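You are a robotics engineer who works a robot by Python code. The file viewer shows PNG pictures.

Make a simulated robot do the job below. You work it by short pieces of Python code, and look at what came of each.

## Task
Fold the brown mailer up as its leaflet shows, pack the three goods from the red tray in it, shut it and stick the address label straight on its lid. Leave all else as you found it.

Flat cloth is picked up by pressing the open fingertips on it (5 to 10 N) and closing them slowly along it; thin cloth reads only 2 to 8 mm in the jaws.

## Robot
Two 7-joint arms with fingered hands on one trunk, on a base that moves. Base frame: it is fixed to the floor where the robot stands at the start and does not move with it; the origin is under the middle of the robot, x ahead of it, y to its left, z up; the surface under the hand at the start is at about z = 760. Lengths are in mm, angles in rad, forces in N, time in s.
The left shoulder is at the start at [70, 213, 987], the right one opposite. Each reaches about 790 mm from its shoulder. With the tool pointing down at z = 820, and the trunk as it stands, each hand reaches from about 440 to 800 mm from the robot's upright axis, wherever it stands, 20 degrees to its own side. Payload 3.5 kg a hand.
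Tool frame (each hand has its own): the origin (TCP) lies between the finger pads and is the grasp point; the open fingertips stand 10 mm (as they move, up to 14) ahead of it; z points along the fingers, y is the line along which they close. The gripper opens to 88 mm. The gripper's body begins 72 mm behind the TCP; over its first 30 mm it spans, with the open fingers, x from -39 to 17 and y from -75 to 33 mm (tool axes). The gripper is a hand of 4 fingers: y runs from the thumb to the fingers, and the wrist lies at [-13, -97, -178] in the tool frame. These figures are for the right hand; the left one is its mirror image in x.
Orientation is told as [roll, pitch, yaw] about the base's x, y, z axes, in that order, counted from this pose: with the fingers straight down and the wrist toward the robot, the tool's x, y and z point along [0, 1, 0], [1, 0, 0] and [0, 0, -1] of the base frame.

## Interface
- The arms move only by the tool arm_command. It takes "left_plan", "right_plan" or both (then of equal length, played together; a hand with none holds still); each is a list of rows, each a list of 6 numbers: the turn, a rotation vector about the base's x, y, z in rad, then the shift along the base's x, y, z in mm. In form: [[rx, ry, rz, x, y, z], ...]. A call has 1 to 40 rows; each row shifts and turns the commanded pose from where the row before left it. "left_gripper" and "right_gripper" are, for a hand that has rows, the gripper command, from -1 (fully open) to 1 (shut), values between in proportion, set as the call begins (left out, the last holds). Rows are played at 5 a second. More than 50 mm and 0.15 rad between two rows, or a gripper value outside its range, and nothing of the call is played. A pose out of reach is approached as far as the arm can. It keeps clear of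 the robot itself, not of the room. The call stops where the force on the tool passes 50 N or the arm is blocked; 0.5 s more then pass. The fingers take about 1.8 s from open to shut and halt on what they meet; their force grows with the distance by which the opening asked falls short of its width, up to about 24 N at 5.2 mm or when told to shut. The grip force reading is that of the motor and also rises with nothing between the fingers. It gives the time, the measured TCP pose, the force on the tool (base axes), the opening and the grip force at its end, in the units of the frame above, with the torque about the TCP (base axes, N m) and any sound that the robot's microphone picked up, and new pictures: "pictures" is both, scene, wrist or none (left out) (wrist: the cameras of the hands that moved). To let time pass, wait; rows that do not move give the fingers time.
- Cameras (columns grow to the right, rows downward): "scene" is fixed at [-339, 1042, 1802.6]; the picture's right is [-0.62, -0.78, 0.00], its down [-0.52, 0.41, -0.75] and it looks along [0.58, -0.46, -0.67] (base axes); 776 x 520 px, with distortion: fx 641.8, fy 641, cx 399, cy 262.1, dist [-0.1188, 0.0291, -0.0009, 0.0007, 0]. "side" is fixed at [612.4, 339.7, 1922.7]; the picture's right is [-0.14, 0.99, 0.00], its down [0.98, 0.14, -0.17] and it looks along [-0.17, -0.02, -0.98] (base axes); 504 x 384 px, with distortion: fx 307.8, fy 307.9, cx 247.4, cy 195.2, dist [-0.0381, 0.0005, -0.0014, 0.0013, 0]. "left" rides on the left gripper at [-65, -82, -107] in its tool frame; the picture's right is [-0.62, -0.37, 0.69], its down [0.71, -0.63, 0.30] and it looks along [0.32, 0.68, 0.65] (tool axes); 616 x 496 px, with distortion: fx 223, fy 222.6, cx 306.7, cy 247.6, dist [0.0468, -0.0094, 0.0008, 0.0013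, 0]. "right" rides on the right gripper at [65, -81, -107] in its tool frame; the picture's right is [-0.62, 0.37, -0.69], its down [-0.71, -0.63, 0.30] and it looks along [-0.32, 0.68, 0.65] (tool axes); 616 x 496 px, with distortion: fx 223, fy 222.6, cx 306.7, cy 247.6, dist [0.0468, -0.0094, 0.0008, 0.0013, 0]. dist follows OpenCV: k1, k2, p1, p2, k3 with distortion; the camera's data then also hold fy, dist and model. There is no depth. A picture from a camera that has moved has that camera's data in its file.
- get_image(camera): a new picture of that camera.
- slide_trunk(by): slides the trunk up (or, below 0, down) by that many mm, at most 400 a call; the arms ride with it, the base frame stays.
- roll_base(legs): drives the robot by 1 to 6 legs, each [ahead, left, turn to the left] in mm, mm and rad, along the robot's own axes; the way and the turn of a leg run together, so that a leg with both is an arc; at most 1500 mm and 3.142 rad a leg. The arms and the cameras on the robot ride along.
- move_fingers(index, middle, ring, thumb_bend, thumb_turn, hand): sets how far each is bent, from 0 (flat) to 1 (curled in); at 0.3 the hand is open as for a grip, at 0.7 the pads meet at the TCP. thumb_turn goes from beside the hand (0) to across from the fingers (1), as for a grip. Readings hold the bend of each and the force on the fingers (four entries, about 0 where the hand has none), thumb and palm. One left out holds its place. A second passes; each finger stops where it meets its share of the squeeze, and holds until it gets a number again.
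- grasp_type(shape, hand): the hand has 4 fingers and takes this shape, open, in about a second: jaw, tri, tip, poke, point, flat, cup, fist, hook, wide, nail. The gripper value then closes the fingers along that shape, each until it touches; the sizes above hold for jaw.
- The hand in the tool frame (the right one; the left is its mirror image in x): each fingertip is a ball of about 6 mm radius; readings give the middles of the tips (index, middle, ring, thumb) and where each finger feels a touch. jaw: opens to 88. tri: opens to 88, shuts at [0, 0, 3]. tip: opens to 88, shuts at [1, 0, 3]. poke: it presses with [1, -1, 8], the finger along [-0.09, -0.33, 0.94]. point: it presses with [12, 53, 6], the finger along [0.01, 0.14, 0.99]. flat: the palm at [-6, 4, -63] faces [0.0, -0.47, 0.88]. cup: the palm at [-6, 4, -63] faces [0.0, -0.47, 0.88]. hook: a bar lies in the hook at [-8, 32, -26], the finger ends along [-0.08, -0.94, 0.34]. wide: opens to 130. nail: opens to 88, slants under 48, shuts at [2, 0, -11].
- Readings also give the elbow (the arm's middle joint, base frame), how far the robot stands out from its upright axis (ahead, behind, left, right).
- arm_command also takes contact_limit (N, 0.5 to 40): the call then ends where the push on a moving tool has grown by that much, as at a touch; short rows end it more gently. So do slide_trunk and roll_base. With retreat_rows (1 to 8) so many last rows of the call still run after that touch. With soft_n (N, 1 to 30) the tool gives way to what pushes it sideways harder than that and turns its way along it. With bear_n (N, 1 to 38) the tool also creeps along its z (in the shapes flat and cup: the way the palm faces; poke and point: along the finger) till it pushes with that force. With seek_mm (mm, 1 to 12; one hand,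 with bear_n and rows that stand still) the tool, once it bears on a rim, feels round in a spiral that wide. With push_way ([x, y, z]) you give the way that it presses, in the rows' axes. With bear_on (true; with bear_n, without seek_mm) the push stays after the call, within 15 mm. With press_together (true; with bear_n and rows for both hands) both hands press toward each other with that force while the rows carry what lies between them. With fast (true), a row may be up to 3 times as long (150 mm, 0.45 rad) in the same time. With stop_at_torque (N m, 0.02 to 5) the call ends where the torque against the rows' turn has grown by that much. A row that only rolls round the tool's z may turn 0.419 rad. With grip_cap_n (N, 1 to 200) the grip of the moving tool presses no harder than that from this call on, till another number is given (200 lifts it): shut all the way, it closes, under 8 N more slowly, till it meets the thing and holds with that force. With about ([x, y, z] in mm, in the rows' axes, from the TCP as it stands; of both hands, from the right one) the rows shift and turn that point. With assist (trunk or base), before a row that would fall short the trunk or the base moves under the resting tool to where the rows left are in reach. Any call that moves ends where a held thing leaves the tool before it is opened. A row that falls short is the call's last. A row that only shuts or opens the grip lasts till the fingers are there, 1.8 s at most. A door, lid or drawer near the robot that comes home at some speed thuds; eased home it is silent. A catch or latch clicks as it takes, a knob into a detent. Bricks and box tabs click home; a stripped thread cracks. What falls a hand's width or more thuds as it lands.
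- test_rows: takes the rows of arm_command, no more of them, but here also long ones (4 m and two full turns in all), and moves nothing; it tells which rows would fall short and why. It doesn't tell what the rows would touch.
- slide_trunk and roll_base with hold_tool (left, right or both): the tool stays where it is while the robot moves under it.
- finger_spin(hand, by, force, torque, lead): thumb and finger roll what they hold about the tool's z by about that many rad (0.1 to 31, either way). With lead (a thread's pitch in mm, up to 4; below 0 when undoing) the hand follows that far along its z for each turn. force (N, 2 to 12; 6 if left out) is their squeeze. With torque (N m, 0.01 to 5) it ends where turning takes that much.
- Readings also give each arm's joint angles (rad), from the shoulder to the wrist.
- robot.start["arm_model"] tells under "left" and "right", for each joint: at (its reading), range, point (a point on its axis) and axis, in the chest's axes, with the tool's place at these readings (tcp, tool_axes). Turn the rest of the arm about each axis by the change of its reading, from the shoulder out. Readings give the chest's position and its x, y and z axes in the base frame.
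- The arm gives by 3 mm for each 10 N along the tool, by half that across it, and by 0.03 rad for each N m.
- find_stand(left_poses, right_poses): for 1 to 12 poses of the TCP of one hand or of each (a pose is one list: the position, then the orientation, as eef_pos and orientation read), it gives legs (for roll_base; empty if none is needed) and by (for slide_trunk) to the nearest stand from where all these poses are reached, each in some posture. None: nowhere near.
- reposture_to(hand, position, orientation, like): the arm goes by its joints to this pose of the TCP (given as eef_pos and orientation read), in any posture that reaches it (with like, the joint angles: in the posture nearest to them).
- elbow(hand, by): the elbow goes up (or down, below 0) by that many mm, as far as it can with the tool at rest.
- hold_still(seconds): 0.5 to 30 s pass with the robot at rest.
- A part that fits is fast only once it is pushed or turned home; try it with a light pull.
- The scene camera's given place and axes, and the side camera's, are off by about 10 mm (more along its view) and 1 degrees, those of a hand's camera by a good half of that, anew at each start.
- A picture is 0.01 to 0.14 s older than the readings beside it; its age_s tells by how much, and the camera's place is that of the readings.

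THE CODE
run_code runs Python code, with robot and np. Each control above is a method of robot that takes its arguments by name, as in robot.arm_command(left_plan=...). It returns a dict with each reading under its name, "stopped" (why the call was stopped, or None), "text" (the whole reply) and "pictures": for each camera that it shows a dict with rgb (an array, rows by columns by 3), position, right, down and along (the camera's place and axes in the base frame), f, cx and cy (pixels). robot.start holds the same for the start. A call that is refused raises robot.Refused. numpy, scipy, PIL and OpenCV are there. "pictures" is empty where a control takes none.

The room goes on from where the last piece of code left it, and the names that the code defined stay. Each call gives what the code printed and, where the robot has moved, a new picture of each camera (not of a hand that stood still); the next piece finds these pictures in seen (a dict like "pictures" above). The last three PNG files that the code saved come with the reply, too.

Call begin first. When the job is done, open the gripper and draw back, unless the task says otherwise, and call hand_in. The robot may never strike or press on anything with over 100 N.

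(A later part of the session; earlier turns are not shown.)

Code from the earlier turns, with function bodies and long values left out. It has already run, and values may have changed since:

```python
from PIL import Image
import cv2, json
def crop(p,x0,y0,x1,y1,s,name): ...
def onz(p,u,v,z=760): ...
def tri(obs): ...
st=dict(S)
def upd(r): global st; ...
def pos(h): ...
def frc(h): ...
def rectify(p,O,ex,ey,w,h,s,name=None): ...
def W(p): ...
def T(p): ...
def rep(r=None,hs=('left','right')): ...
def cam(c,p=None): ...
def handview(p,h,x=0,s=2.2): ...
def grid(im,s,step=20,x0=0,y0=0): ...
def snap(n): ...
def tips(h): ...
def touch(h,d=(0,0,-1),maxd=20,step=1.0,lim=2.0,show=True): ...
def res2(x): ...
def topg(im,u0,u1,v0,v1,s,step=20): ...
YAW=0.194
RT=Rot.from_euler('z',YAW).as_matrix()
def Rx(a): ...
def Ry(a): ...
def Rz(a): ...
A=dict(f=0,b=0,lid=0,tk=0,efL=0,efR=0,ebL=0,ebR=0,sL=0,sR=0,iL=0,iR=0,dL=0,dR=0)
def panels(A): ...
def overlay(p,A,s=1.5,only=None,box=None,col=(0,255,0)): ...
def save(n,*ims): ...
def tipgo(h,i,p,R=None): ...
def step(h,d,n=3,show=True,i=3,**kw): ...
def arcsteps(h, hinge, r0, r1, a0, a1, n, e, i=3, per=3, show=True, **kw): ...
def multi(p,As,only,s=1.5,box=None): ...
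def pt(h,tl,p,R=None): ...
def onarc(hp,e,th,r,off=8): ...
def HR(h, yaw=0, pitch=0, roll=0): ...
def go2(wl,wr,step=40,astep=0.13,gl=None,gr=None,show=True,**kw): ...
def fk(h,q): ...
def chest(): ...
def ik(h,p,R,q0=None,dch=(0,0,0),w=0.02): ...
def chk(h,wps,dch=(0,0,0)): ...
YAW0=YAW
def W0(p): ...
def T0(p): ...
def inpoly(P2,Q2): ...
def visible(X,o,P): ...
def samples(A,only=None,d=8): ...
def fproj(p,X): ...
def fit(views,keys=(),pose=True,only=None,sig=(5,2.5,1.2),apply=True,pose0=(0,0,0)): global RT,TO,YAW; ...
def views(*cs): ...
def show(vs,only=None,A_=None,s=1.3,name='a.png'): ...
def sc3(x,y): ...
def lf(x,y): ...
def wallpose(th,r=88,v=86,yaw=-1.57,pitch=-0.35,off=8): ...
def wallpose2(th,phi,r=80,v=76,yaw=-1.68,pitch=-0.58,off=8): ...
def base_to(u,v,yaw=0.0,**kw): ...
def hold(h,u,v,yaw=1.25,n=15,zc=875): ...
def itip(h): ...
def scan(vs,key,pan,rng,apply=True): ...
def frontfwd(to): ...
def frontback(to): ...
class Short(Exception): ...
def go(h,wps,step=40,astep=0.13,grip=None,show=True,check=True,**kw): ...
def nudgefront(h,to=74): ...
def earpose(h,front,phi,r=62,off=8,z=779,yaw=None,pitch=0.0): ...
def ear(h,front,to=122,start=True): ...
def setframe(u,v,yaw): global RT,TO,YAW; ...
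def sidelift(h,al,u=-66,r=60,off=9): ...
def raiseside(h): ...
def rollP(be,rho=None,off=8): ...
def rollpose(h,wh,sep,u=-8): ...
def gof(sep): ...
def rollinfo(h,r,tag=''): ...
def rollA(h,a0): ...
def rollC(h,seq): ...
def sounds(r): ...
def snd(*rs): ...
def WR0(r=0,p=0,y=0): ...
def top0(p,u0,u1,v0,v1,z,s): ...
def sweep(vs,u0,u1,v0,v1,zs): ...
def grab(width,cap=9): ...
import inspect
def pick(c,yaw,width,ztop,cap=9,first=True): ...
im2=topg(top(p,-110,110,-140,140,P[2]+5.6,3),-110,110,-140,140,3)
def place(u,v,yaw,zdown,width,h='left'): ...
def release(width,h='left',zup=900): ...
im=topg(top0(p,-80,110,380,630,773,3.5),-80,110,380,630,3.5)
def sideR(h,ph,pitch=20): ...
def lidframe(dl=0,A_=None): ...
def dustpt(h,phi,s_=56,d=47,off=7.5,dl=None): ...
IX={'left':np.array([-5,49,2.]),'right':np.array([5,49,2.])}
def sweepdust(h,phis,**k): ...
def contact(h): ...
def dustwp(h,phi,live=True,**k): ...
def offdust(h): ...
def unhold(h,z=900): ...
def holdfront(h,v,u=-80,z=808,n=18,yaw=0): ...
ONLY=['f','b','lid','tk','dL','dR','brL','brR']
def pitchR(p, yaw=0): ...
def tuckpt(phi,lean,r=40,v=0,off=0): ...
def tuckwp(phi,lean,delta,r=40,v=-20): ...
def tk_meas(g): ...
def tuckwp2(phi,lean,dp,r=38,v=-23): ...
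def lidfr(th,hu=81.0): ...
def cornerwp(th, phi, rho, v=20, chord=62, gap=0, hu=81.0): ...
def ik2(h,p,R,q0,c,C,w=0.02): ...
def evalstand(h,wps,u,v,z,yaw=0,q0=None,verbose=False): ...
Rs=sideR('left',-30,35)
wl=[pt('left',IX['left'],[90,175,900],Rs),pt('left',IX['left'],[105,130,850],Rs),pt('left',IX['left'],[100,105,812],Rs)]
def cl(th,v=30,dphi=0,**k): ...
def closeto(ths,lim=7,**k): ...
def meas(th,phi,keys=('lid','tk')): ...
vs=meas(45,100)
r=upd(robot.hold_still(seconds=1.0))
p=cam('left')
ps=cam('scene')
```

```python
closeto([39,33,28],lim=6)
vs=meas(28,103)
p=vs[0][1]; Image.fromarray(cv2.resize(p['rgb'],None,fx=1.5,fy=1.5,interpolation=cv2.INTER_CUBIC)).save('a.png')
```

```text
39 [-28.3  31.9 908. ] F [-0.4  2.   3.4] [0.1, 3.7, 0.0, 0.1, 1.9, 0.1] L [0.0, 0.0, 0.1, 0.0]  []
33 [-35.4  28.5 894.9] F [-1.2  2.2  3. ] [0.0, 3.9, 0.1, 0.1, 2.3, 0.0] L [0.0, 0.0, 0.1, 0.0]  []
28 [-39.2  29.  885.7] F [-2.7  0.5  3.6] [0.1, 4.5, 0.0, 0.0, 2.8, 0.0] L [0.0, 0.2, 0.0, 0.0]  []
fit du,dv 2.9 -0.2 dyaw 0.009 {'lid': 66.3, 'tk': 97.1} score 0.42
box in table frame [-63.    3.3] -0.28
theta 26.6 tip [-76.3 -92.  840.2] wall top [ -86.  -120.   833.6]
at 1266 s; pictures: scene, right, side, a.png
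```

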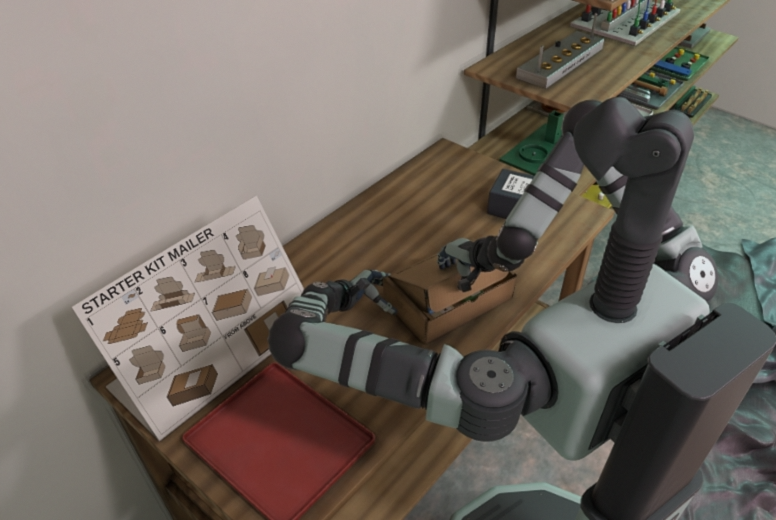

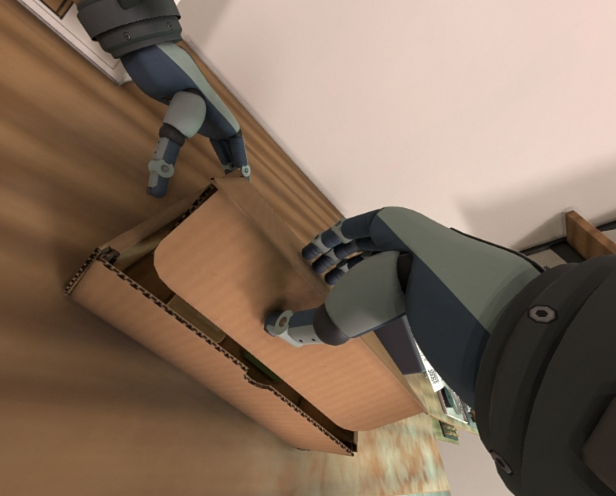

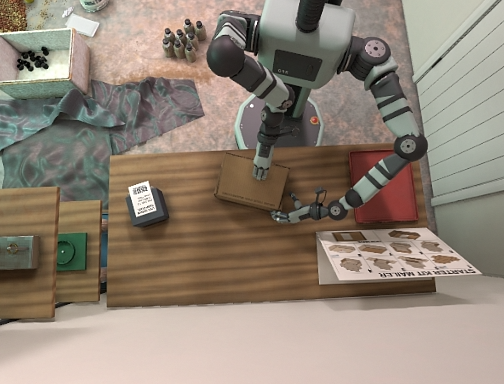

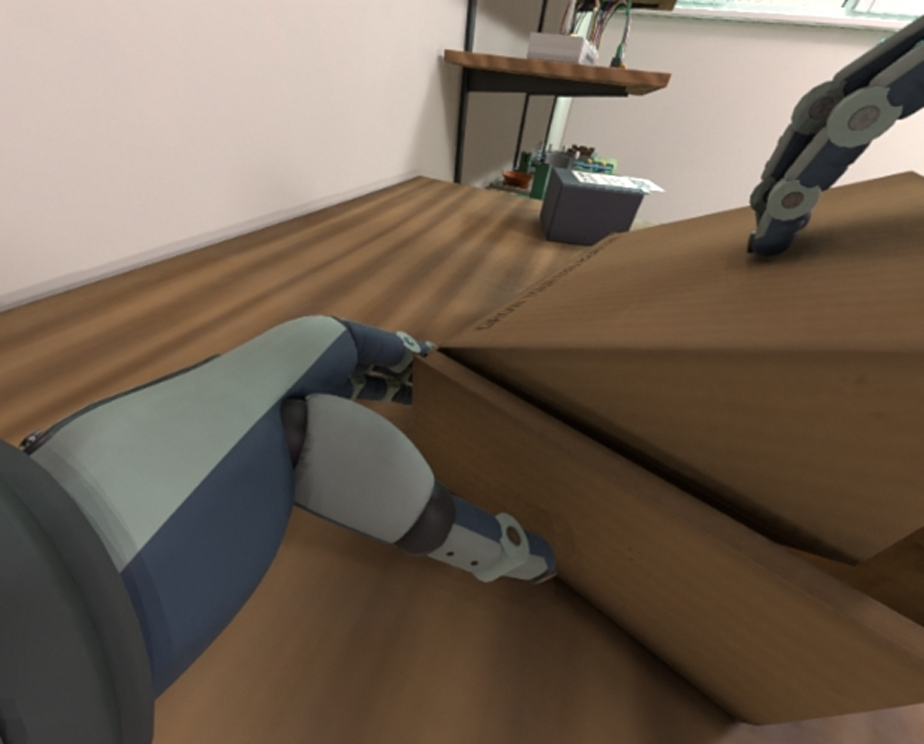

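```python
r=upd(robot.arm_command(right_plan=[[0]*6]*4,right_gripper=gof(58))); rep(r,('right',)); print(st['right_fingertips'])
vs=meas(27,102)
closeto([25,22.5,20,18],lim=4)
vs=meas(18,102)
```

```text
right pT [-41.9  29.6 885.4] oT [0.002, -0.207, -0.01] FT [-1.6 -0.9  2.5] w 46.2 ff [0.0, 3.2, 0.0, 0.0, 2.6, 0.0]
[[5.0, 28.8, 2.8], [-9.6, 27.6, 3.2], [-23.8, 25.0, -0.1], [0.1, -30.2, 3.3]]
fit du,dv 0.3 -0.8 dyaw -0.006 {'lid': 67.0, 'tk': 99.1} score 0.42
box in table frame [-62.9   2.4] -0.286
theta 25.8 tip [-74.1 -92.  837.4] wall top [ -86.  -120.   833.6]
25 [-39.1  30.4 880.6] F [-1.6  1.2  2.2] [0.1, 2.8, 0.0, 0.1, 3.0, 0.2] L [1.3, 0.0, 0.1, 0.1]  []
22.5 [-41.5  30.4 875.7] F [-1.7 -0.5  2.6] [0.5, 2.3, 1.4, 0.0, 2.9, 0.0] L [2.6, 0.1, 0.0, 0.0]  []
20 [-41.1  29.8 870. ] F [-2.7  0.8  3.2] [0.0, 3.9, 0.9, 0.1, 3.7, 0.1] L [2.4, 0.1, 0.0, 0.1]  []
18 [-44.5  30.2 866.5] F [ 0.2 -0.5  1.5] [0.0, 2.4, 0.9, 0.0, 2.2, 0.0] L [1.3, 0.0, 0.0, 0.0]  []
fit du,dv 6.1 1.7 dyaw 0.010 {'lid': 76.5, 'tk': 108.8} score 0.36
box in table frame [-56.6   2.3] -0.276
theta 16.3 tip [-61.4 -92.  811.2] wall top [ -86.  -120.   833.6]
at 1278 s; pictures: scene, right, side
```

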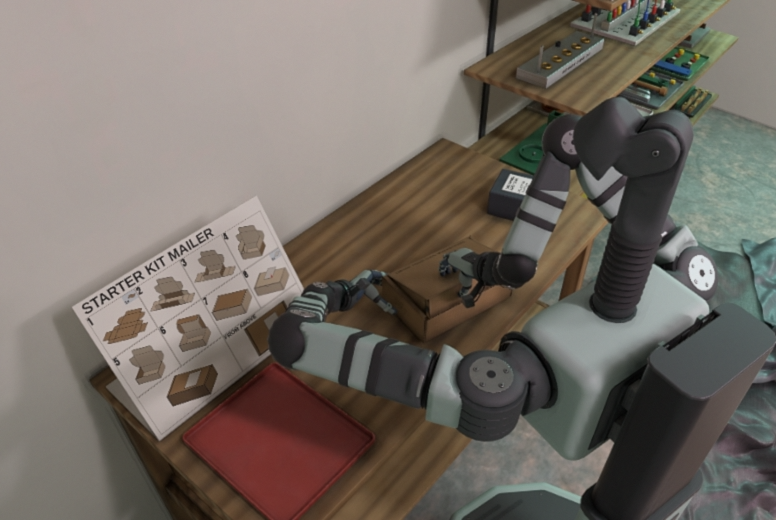

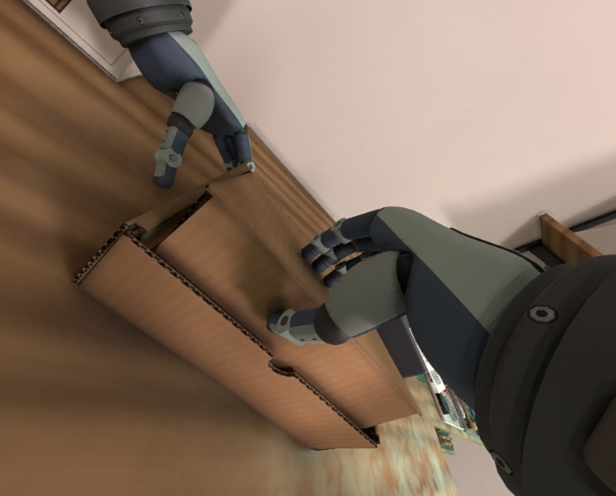

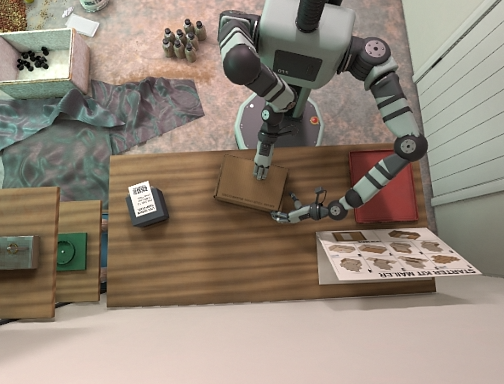

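```python
r=upd(robot.move_fingers(hand='right',thumb_bend=0.12)); rep(r,('right',)); print(tips('right'))
def lidpt(th,s,v=22,off=6.5):
    o,es,ni=lidfr(th,80); return o+es*s-ni*off+[0,v,0]
for th,pp in ((13,14),(9,12),(6,10),(3,8),(1,8),(0,8)):
    r=go('right',[pt('right',st['right_fingertips'][1],lidpt(th,106),pitchR(pp))],step=3,astep=0.04,show=False,check=False,contact_limit=6)
    print(th,tips('right')[1],'F',(RT.T@frc('right')).round(1),st['right_finger forces'],'L',st['left_finger forces'][:4],r['stopped'] or '',snd(r))
    if r['stopped']: break
vs=meas(0,90,keys=('lid','f'))
```

```text
right pT [-50.   29.1 866.2] oT [-0.002, -0.295, -0.006] FT [ 0.3 -0.8  0.5] w 74.1 ff [0.0, 0.4, 0.3, 0.1, 0.0, 0.0]
[[ -21.8   34.3  872. ]
 [ -20.9   18.9  870.9]
 [ -26.5    5.7  873. ]
 [-107.2   24.3  851.5]]
13 [-22.3  21.2 864.5] F [-0.1 -0.1  2.6] [0.1, 2.1, 0.0, 0.0, 0.0, 0.0] L [0.1, 0.0, 0.0, 0.0]  []
9 [-23.7  21.3 856.4] F [ 0.7 -1.5  2.5] [0.1, 2.0, 0.0, 0.1, 0.1, 0.0] L [0.0, 0.1, 0.0, 0.0]  []
6 [-23.2  21.  853.4] F [ 1.9 -0.6  2.7] [0.0, 2.0, 0.0, 0.0, 0.0, 0.0] L [0.0, 0.0, 0.0, 0.0]  []
3 [-26.3  23.3 846.3] F [ 0.2 -1.6  1.4] [0.1, 1.6, 0.0, 0.1, 0.0, 0.1] L [0.0, 0.0, 0.0, 0.0]  []
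1 [-27.2  21.2 841.6] F [ 1.1 -0.6 -0.7] [0.1, 0.1, 0.1, 0.0, 0.1, 0.0] L [0.0, 0.0, 0.1, 0.0]  []
0 [-25.2  22.4 841.7] F [ 0.1 -0.8  0.9] [0.0, 1.1, 0.1, 0.0, 0.1, 0.0] L [0.0, 0.0, 0.0, 0.0]  []
fit du,dv -9.3 -0.9 dyaw -0.003 {'lid': 92.9, 'f': 95.6} score 0.55
box in table frame [-65.8   4. ] -0.279
theta -0.1 tip [-70.3 -92.  768.2] wall top [ -70.9 -120.   833.6]
at 1289 s; pictures: scene, right, side
```

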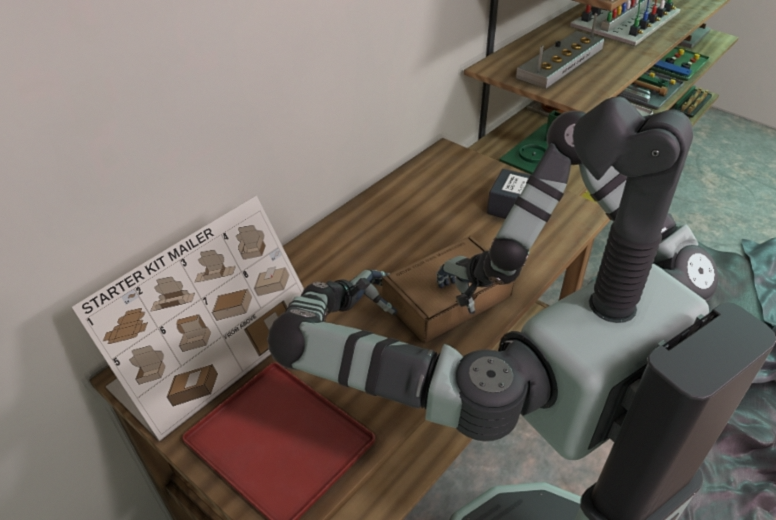

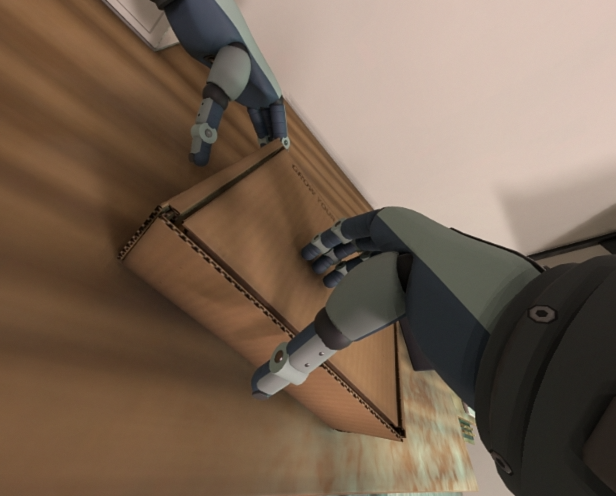

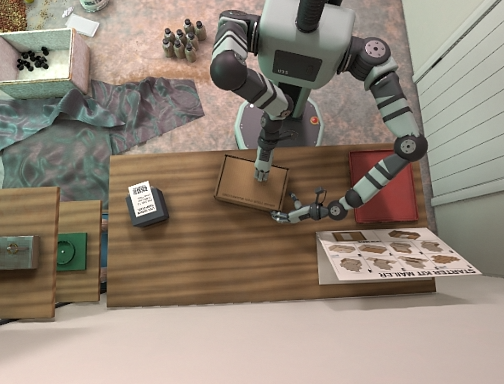

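```python
for i in range(4):
    r=step('right',[0,0,-1.2],n=2,i=1,contact_limit=4); print(snd(r))
    if r['stopped'] or st['right_finger forces'][1]>5: break
for i in range(4):
    r=step('right',[0,0,2.5],n=2,i=1); print(snd(r))
go('right',[(W([-40,0,900]),pitchR(5))],step=15)
go('left',[pt('left',IX['left'],[105,115,812],Rs),pt('left',IX['left'],[100,150,870],Rs),(W([-30,230,880]),sideR('left',10,30))],step=15)
upd(robot.hold_still(seconds=2))
A['f']=88;A['b']=89
vs=meas(0,90,keys=('lid','f','b'))
```

```text
[-16.   23.3 841.7] F [0.5 0.  2. ] [0.0, 1.2, 0.0, 0.1, 0.0, 0.0] [None, [-6.8, 28.2, 10.1], None, None] 
[]
[-15.6  24.8 839. ] F [-0.4 -0.7  1.3] [0.1, 1.6, 0.1, 0.1, 0.0, 0.1] [None, [-6.9, 27.5, 10.1], None, None] 
[]
[-16.3  24.3 839. ] F [0.  0.  2.9] [0.1, 3.0, 0.0, 0.0, 0.1, 0.0] [None, [-7.6, 28.9, 9.2], None, None] 
[]
[-15.7  24.2 839.7] F [ 0.3 -0.9  5.7] [0.0, 5.8, 0.0, 0.0, 0.1, 0.0] [None, [-8.3, 27.9, 10.4], None, None] 
[]
[-14.6  24.4 840.4] F [-0.8  0.7  0.9] [0.0, 0.8, 0.0, 0.0, 0.0, 0.0] [None, [-6.5, 27.5, 10.5], None, None] 
[]
[-15.3  23.9 840.6] F [0.  0.  0.2] [0.1, 0.0, 0.0, 0.0, 0.1, 0.0] None 
[]
[-16.   23.3 841.9] F [0.9 0.3 1.4] [0.0, 0.0, 0.0, 0.1, 0.1, 0.1] None 
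[]
[-18.1  23.  845.9] F [ 0.5 -0.2  0. ] [0.1, 0.0, 0.0, 0.0, 0.0, 0.0] None 
[]
right pT [-37.2   0.8 900.2] oT [0.001, -0.092, 0.002] FT [ 0.2 -0.1 -0.1] w 76.6 ff [0.0, 0.0, 0.0, 0.0, 0.0, 0.0]
left pT [-29.3 230.9 879.3] oT [-1.044, -0.001, 0.173] FT [-0.1 -0.6 -0.5] w 80.0 ff [0.0, 0.0, 0.0, 0.0, 0.0, 0.1]
fit du,dv 5.9 1.1 dyaw 0.006 {'lid': 85.0, 'f': 88.7, 'b': 94.1} score 0.62
box in table frame [-59.8   3.4] -0.273
theta 0.9 tip [-80.2 -92.  770.6] wall top [ -79.6 -120.   834. ]
at 1305 s; pictures: scene, right, left, side
```

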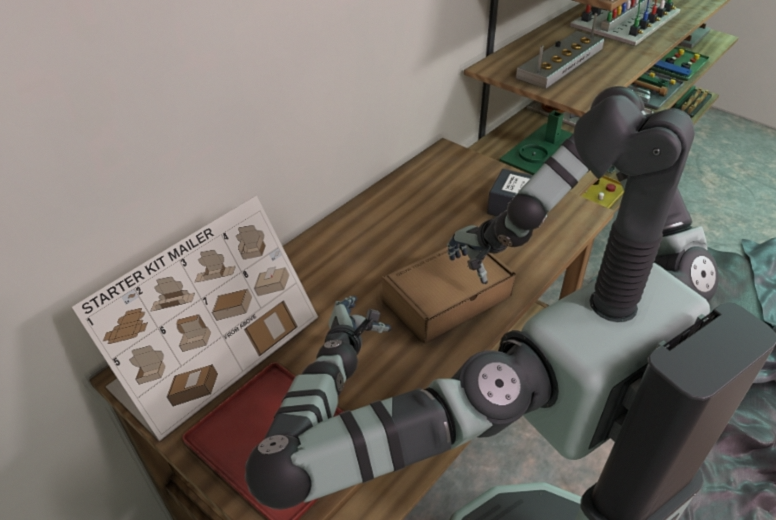

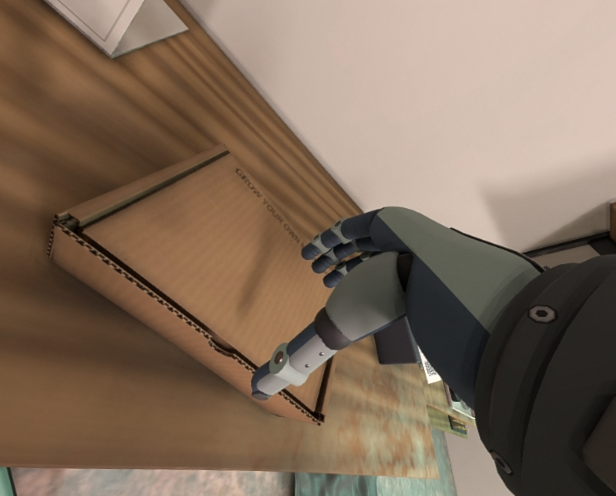

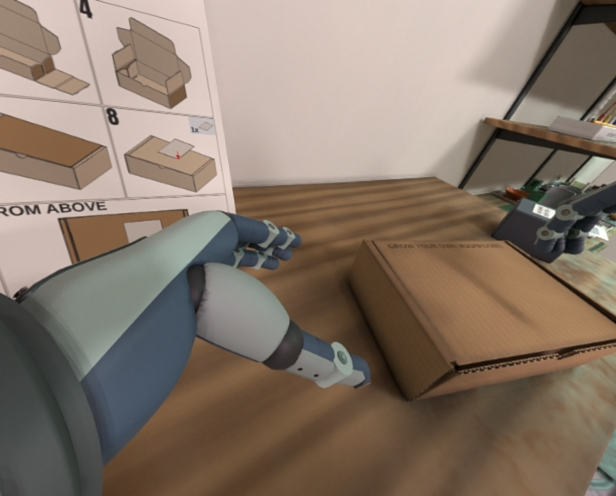

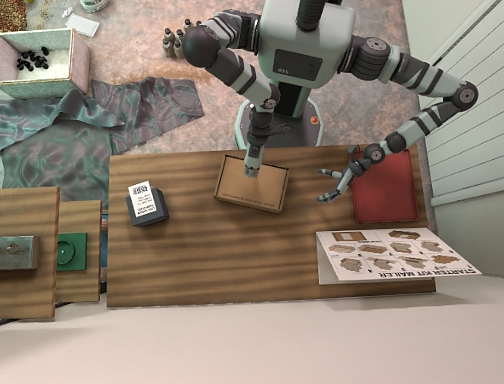

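```python
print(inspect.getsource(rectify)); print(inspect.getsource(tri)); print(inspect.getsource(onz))
go('left',[(W0([-20,400,900]),sideR('left',45,25))],step=30)
upd(robot.hold_still(seconds=0.6))
pL=cam('left'); Image.fromarray(cv2.resize(pL['rgb'],None,fx=2,fy=2,interpolation=cv2.INTER_CUBIC)).save('a.png'); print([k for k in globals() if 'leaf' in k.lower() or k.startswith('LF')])
```

```text
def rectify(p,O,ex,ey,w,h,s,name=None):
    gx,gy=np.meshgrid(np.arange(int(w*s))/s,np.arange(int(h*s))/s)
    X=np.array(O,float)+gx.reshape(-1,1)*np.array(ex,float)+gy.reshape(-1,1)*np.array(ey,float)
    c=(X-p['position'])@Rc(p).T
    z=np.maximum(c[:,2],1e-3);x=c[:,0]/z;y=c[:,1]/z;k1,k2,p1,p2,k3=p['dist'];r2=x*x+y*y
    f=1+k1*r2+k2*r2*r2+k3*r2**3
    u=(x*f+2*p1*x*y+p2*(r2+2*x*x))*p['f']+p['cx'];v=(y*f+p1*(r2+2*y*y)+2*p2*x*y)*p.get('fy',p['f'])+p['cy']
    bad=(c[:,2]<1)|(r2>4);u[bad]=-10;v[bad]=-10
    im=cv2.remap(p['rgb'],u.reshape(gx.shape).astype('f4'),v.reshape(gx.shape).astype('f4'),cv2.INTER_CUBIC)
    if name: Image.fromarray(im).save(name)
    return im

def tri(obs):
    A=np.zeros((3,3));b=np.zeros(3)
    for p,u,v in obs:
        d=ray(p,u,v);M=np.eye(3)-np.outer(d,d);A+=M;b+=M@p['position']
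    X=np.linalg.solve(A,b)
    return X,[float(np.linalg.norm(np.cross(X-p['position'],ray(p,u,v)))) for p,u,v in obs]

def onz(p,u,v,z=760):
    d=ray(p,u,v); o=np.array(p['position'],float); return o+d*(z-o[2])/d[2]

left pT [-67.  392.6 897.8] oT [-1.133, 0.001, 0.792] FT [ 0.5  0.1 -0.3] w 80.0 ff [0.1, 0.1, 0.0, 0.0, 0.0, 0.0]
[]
at 1310 s; pictures: scene, left, side, a.png
```

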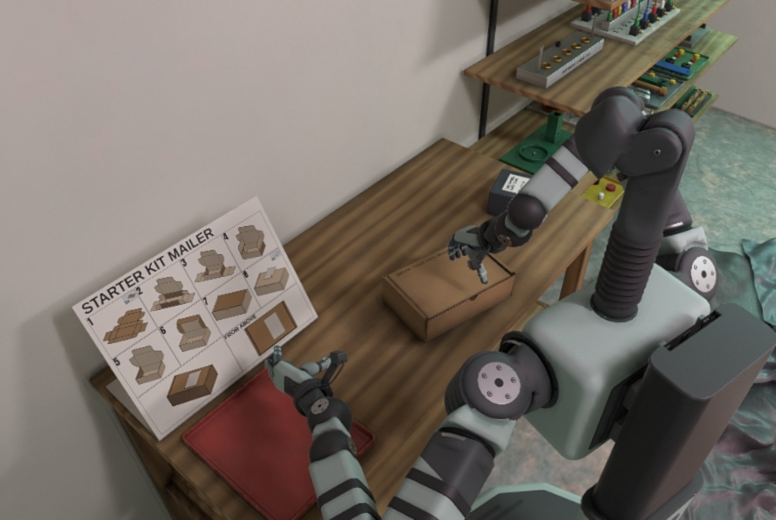

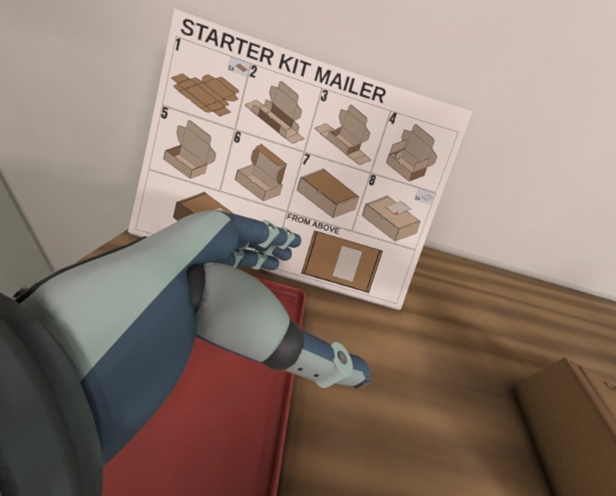

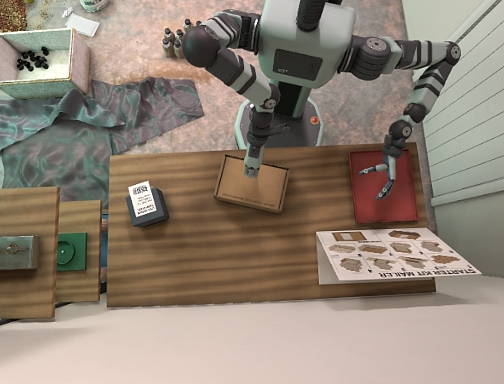

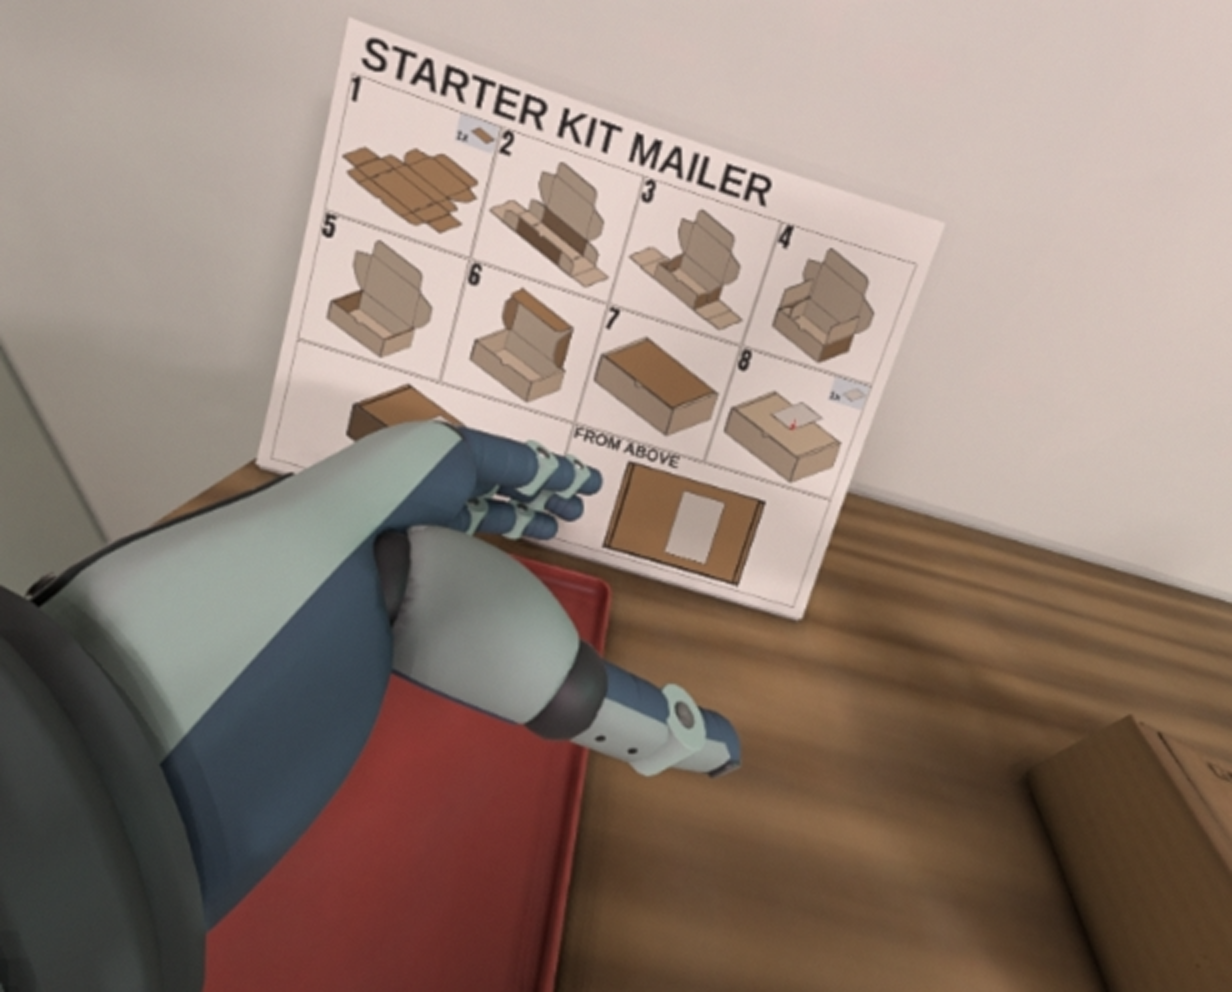

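```python
def und(p,pts): 
    K=np.array([[p['f'],0,p['cx']],[0,p.get('fy',p['f']),p['cy']],[0,0,1]]); return cv2.undistortPoints(np.array(pts,'f8').reshape(-1,1,2),K,np.array(p['dist'],'f8')).reshape(-1,2)
c=(np.array([(629,461),(764,501),(739,585),(605,545)])+.5)/2-.5; l=(np.array([(684,491),(725,503),(706,564),(665,551)])+.5)/2-.5
Hm=cv2.getPerspectiveTransform(und(pL,c).astype('f4'),np.array([(124,79.5),(-124,79.5),(-124,-79.5),(124,-79.5)],'f4'))
q=cv2.perspectiveTransform(und(pL,l).reshape(-1,1,2),Hm).reshape(-1,2); print('label v,u',q.round(1),q.mean(0))
crop(pL,280,170,440,310,7,'c.png')
go('left',[(W([-150,300,930]),sideR('left',15,45))],step=30,show=False)
for nm,pp in (('scene',cam('scene')),('side',cam('side'))):
    pass
ps=cam('side'); im=topg(top0(ps,-200,150,-520,-250,835,3),-200,150,-520,-250,3); ps2=cam('scene'); im2=topg(top0(ps2,-200,150,-520,-250,835,3),-200,150,-520,-250,3); save('a.png',im,im2)
print(T0(np.array([*st['robot x, y, heading'][:2],0])),st['robot x, y, heading'][2]-YAW0)
```

```text
label v,u [[ 15.8  55.8]
 [-59.5  56.1]
 [-57.7 -60.1]
 [ 18.5 -58.7]] [-20.7  -1.7]
Traceback (most recent call last):
  File "code137", line 7, in <module>
    go('left',[(W([-150,300,930]),sideR('left',15,45))],step=30,show=False)
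    ~~^^^^^^^^^^^^^^^^^^^^^^^^^^^^^^^^^^^^^^^^^^^^^^^^^^^^^^^^^^^^^^^^^^^^^
  File "code51", line 7, in go
    if 'every row is in reach' not in t: raise Short(t.split('\n')[0])
                                         ^^^^^^^^^^^^^^^^^^^^^^^^^^^^^
Short: left hand would fall short: row 1, 2, 3 (row 1: joint 4 at its end (1 is at the shoulder); short by 11.0 mm and 0.052 rad; the last pose is in reach with the trunk moved by 150.0 mm; with assist the robot looks for a place from which the rows are in reach)
at 1312 s; pictures: scene, side, c.png
```

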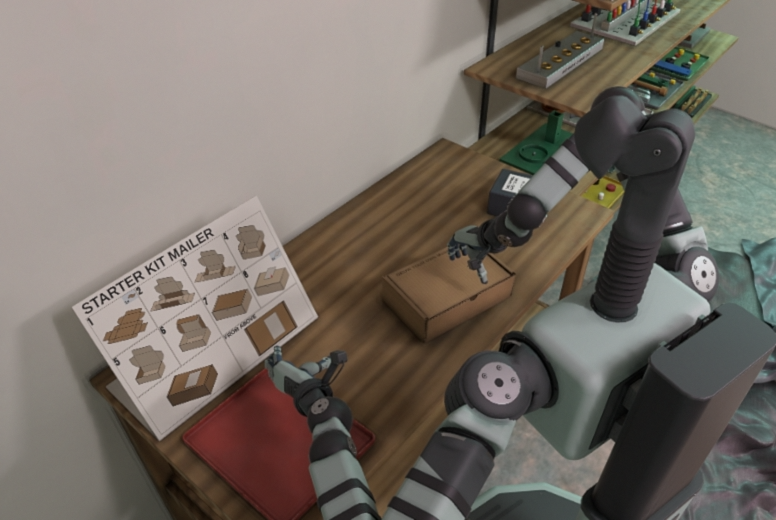

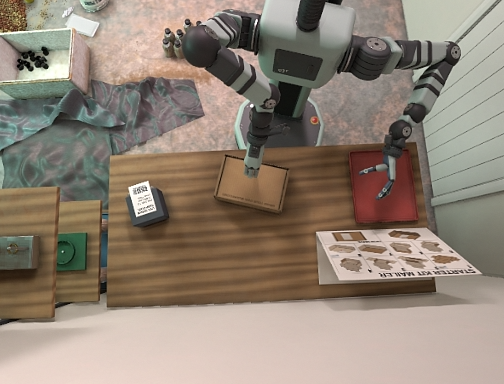

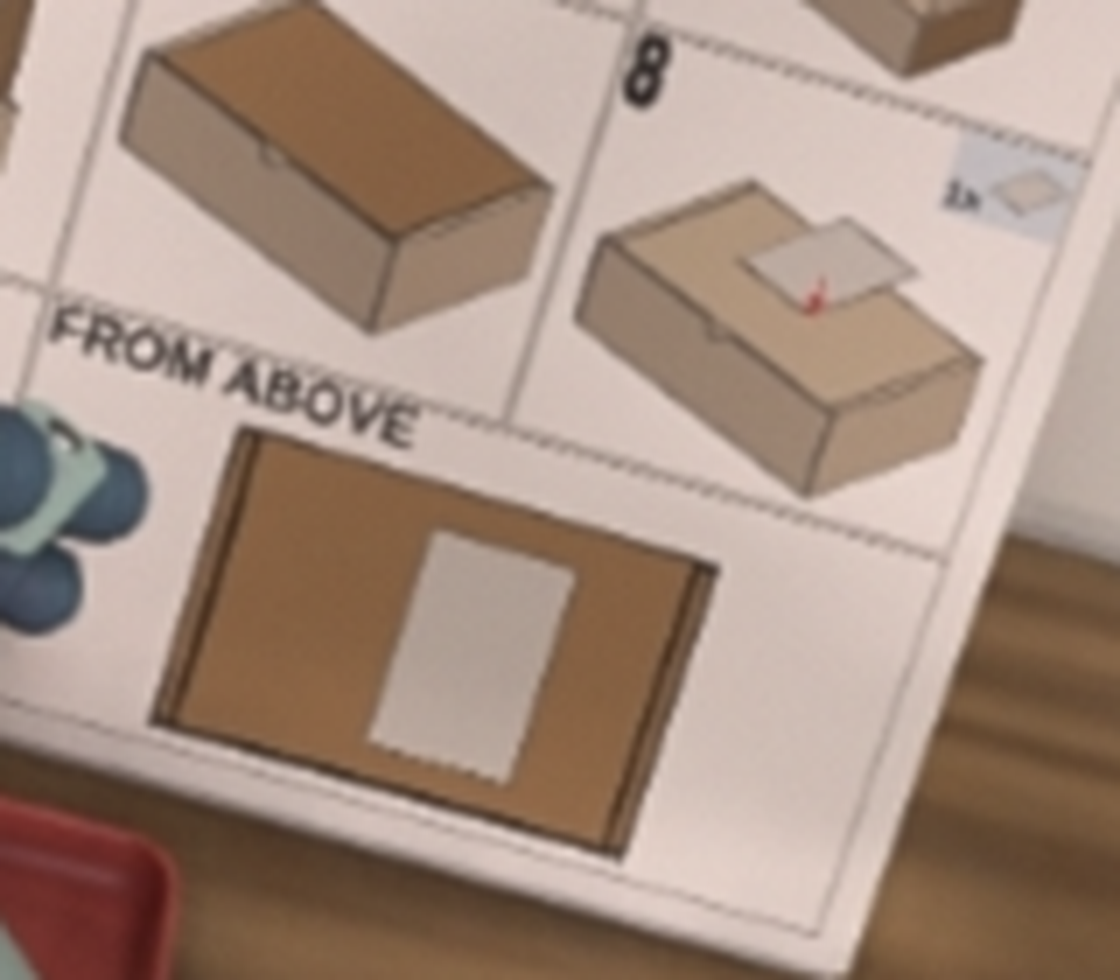

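```python
def base_to0(u,v,yaw=0):
    p=T(W0([u,v,0])); return base_to(p[0],p[1],yaw+YAW0-YAW)
r=base_to0(-560,0,0); rep(r)
go('right',[(W0([-90,-250,930]),WR0(0,0,0.2)),(W0([-70,-470,900]),WR0(0,0,0.2))],step=30,grip=-1)
upd(robot.hold_still(seconds=0.6)); LV=[cam('right')]
im=topg(top0(LV[0],-170,110,-490,-290,835,4),-170,110,-490,-290,4); save('a.png',im)
```

```text
base [-483.8 -136.3    0. ] 0.273 None
left pT [-174.1  302.3  899. ] oT [-1.133, 0.002, 1.078] FT [-1.1  0.2  0.1] w 80.0 ff [0.0, 0.0, 0.0, 0.0, 0.0, 0.0]
right pT [-40.6 -68.4 899.5] oT [0.003, -0.092, 0.283] FT [-0.2 -0.7 -0.3] w 76.6 ff [0.0, 0.0, 0.0, 0.0, 0.1, 0.0]
right pT [ 118.6 -459.1  899.9] oT [0.003, -0.003, 0.473] FT [ 0.2 -0.3  0.3] w 84.8 ff [0.1, 0.1, 0.1, 0.1, 0.1, 0.0]
at 1322 s; pictures: scene, right, left, side, a.png
```

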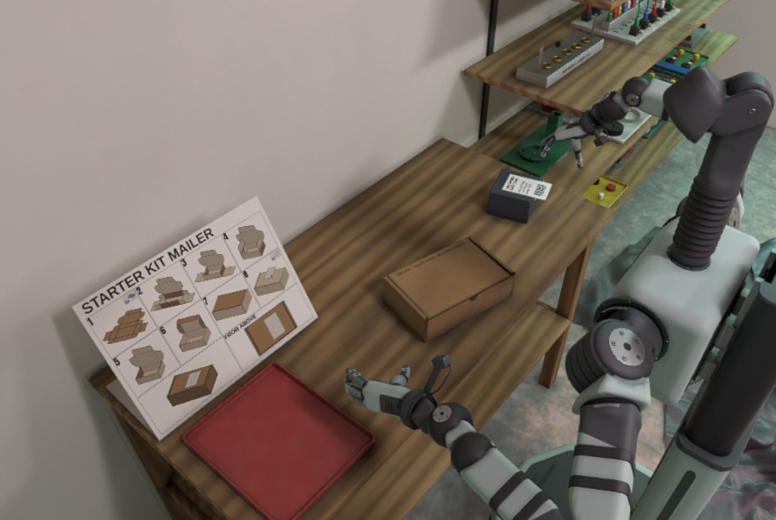

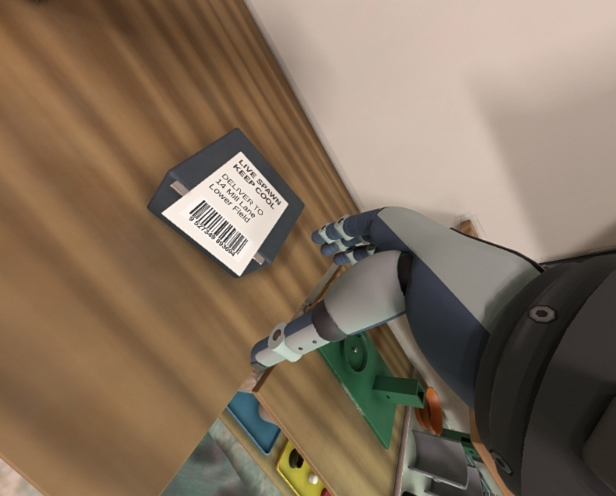

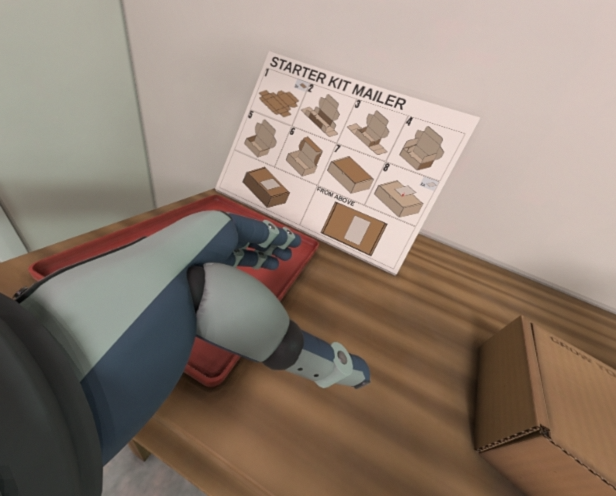

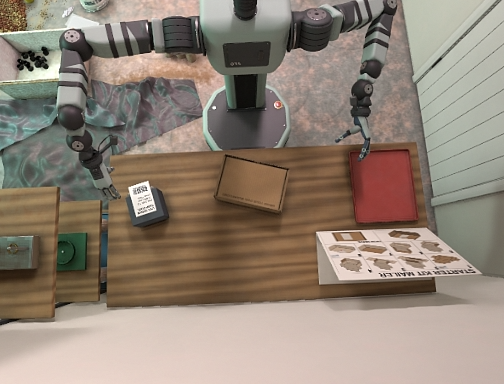

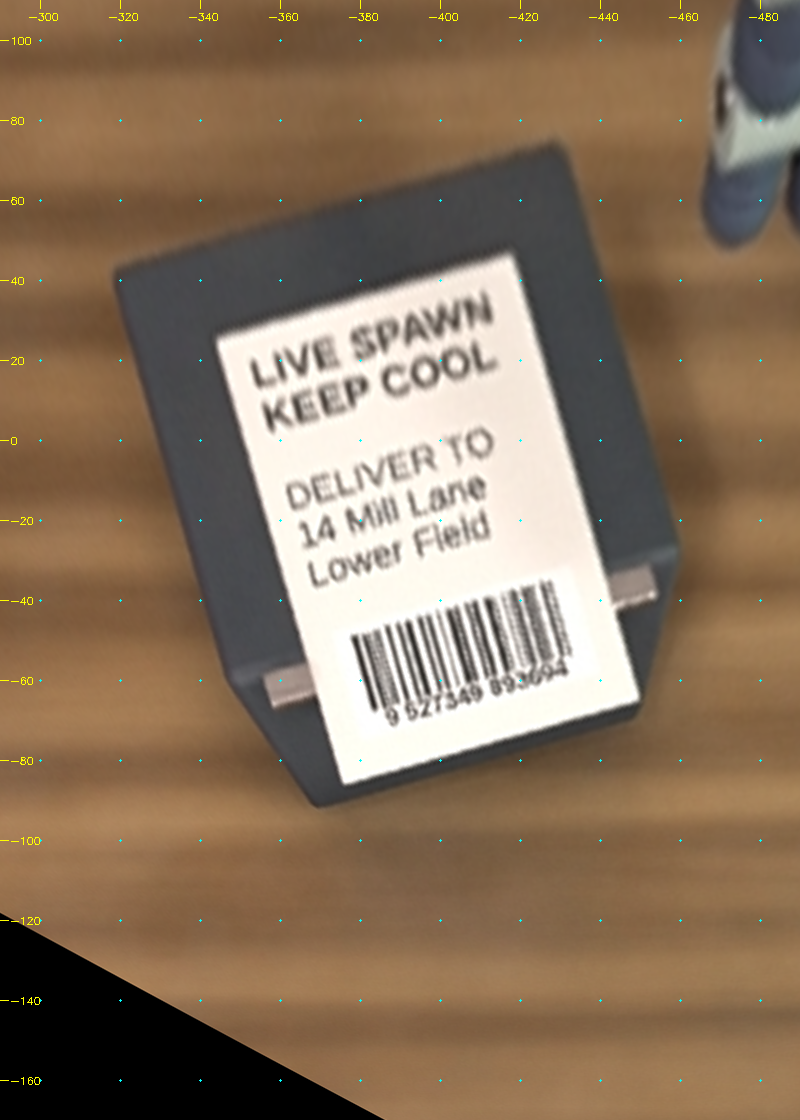

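```python
go('right',[(W0([-130,-440,880]),WR0(0,0,0.27))],step=30,show=False); upd(robot.hold_still(seconds=0.6)); LV.append(cam('right'))
go('right',[(W0([-70,-440,930]),WR0(0,0,-0.1)),(W0([0,-300,900]),WR0(0,0,-0.7))],step=30,show=False); upd(robot.hold_still(seconds=0.6)); LV.append(cam('right'))
ims=[topg(top0(p,-120,90,-480,-300,835,3.3),-120,90,-480,-300,3.3) for p in LV]; save('a.png',*ims)
save('b.png',*[p['rgb'] for p in LV[1:]]); print([T0(p['position']) for p in LV])
```

```text
[array([-170.2, -422.4, 1013.9]), array([-234.5, -396.7,  993.1]), array([ -23.9, -192.5, 1015.3])]
at 1331 s; pictures: scene, right, side, a.png, b.png
```

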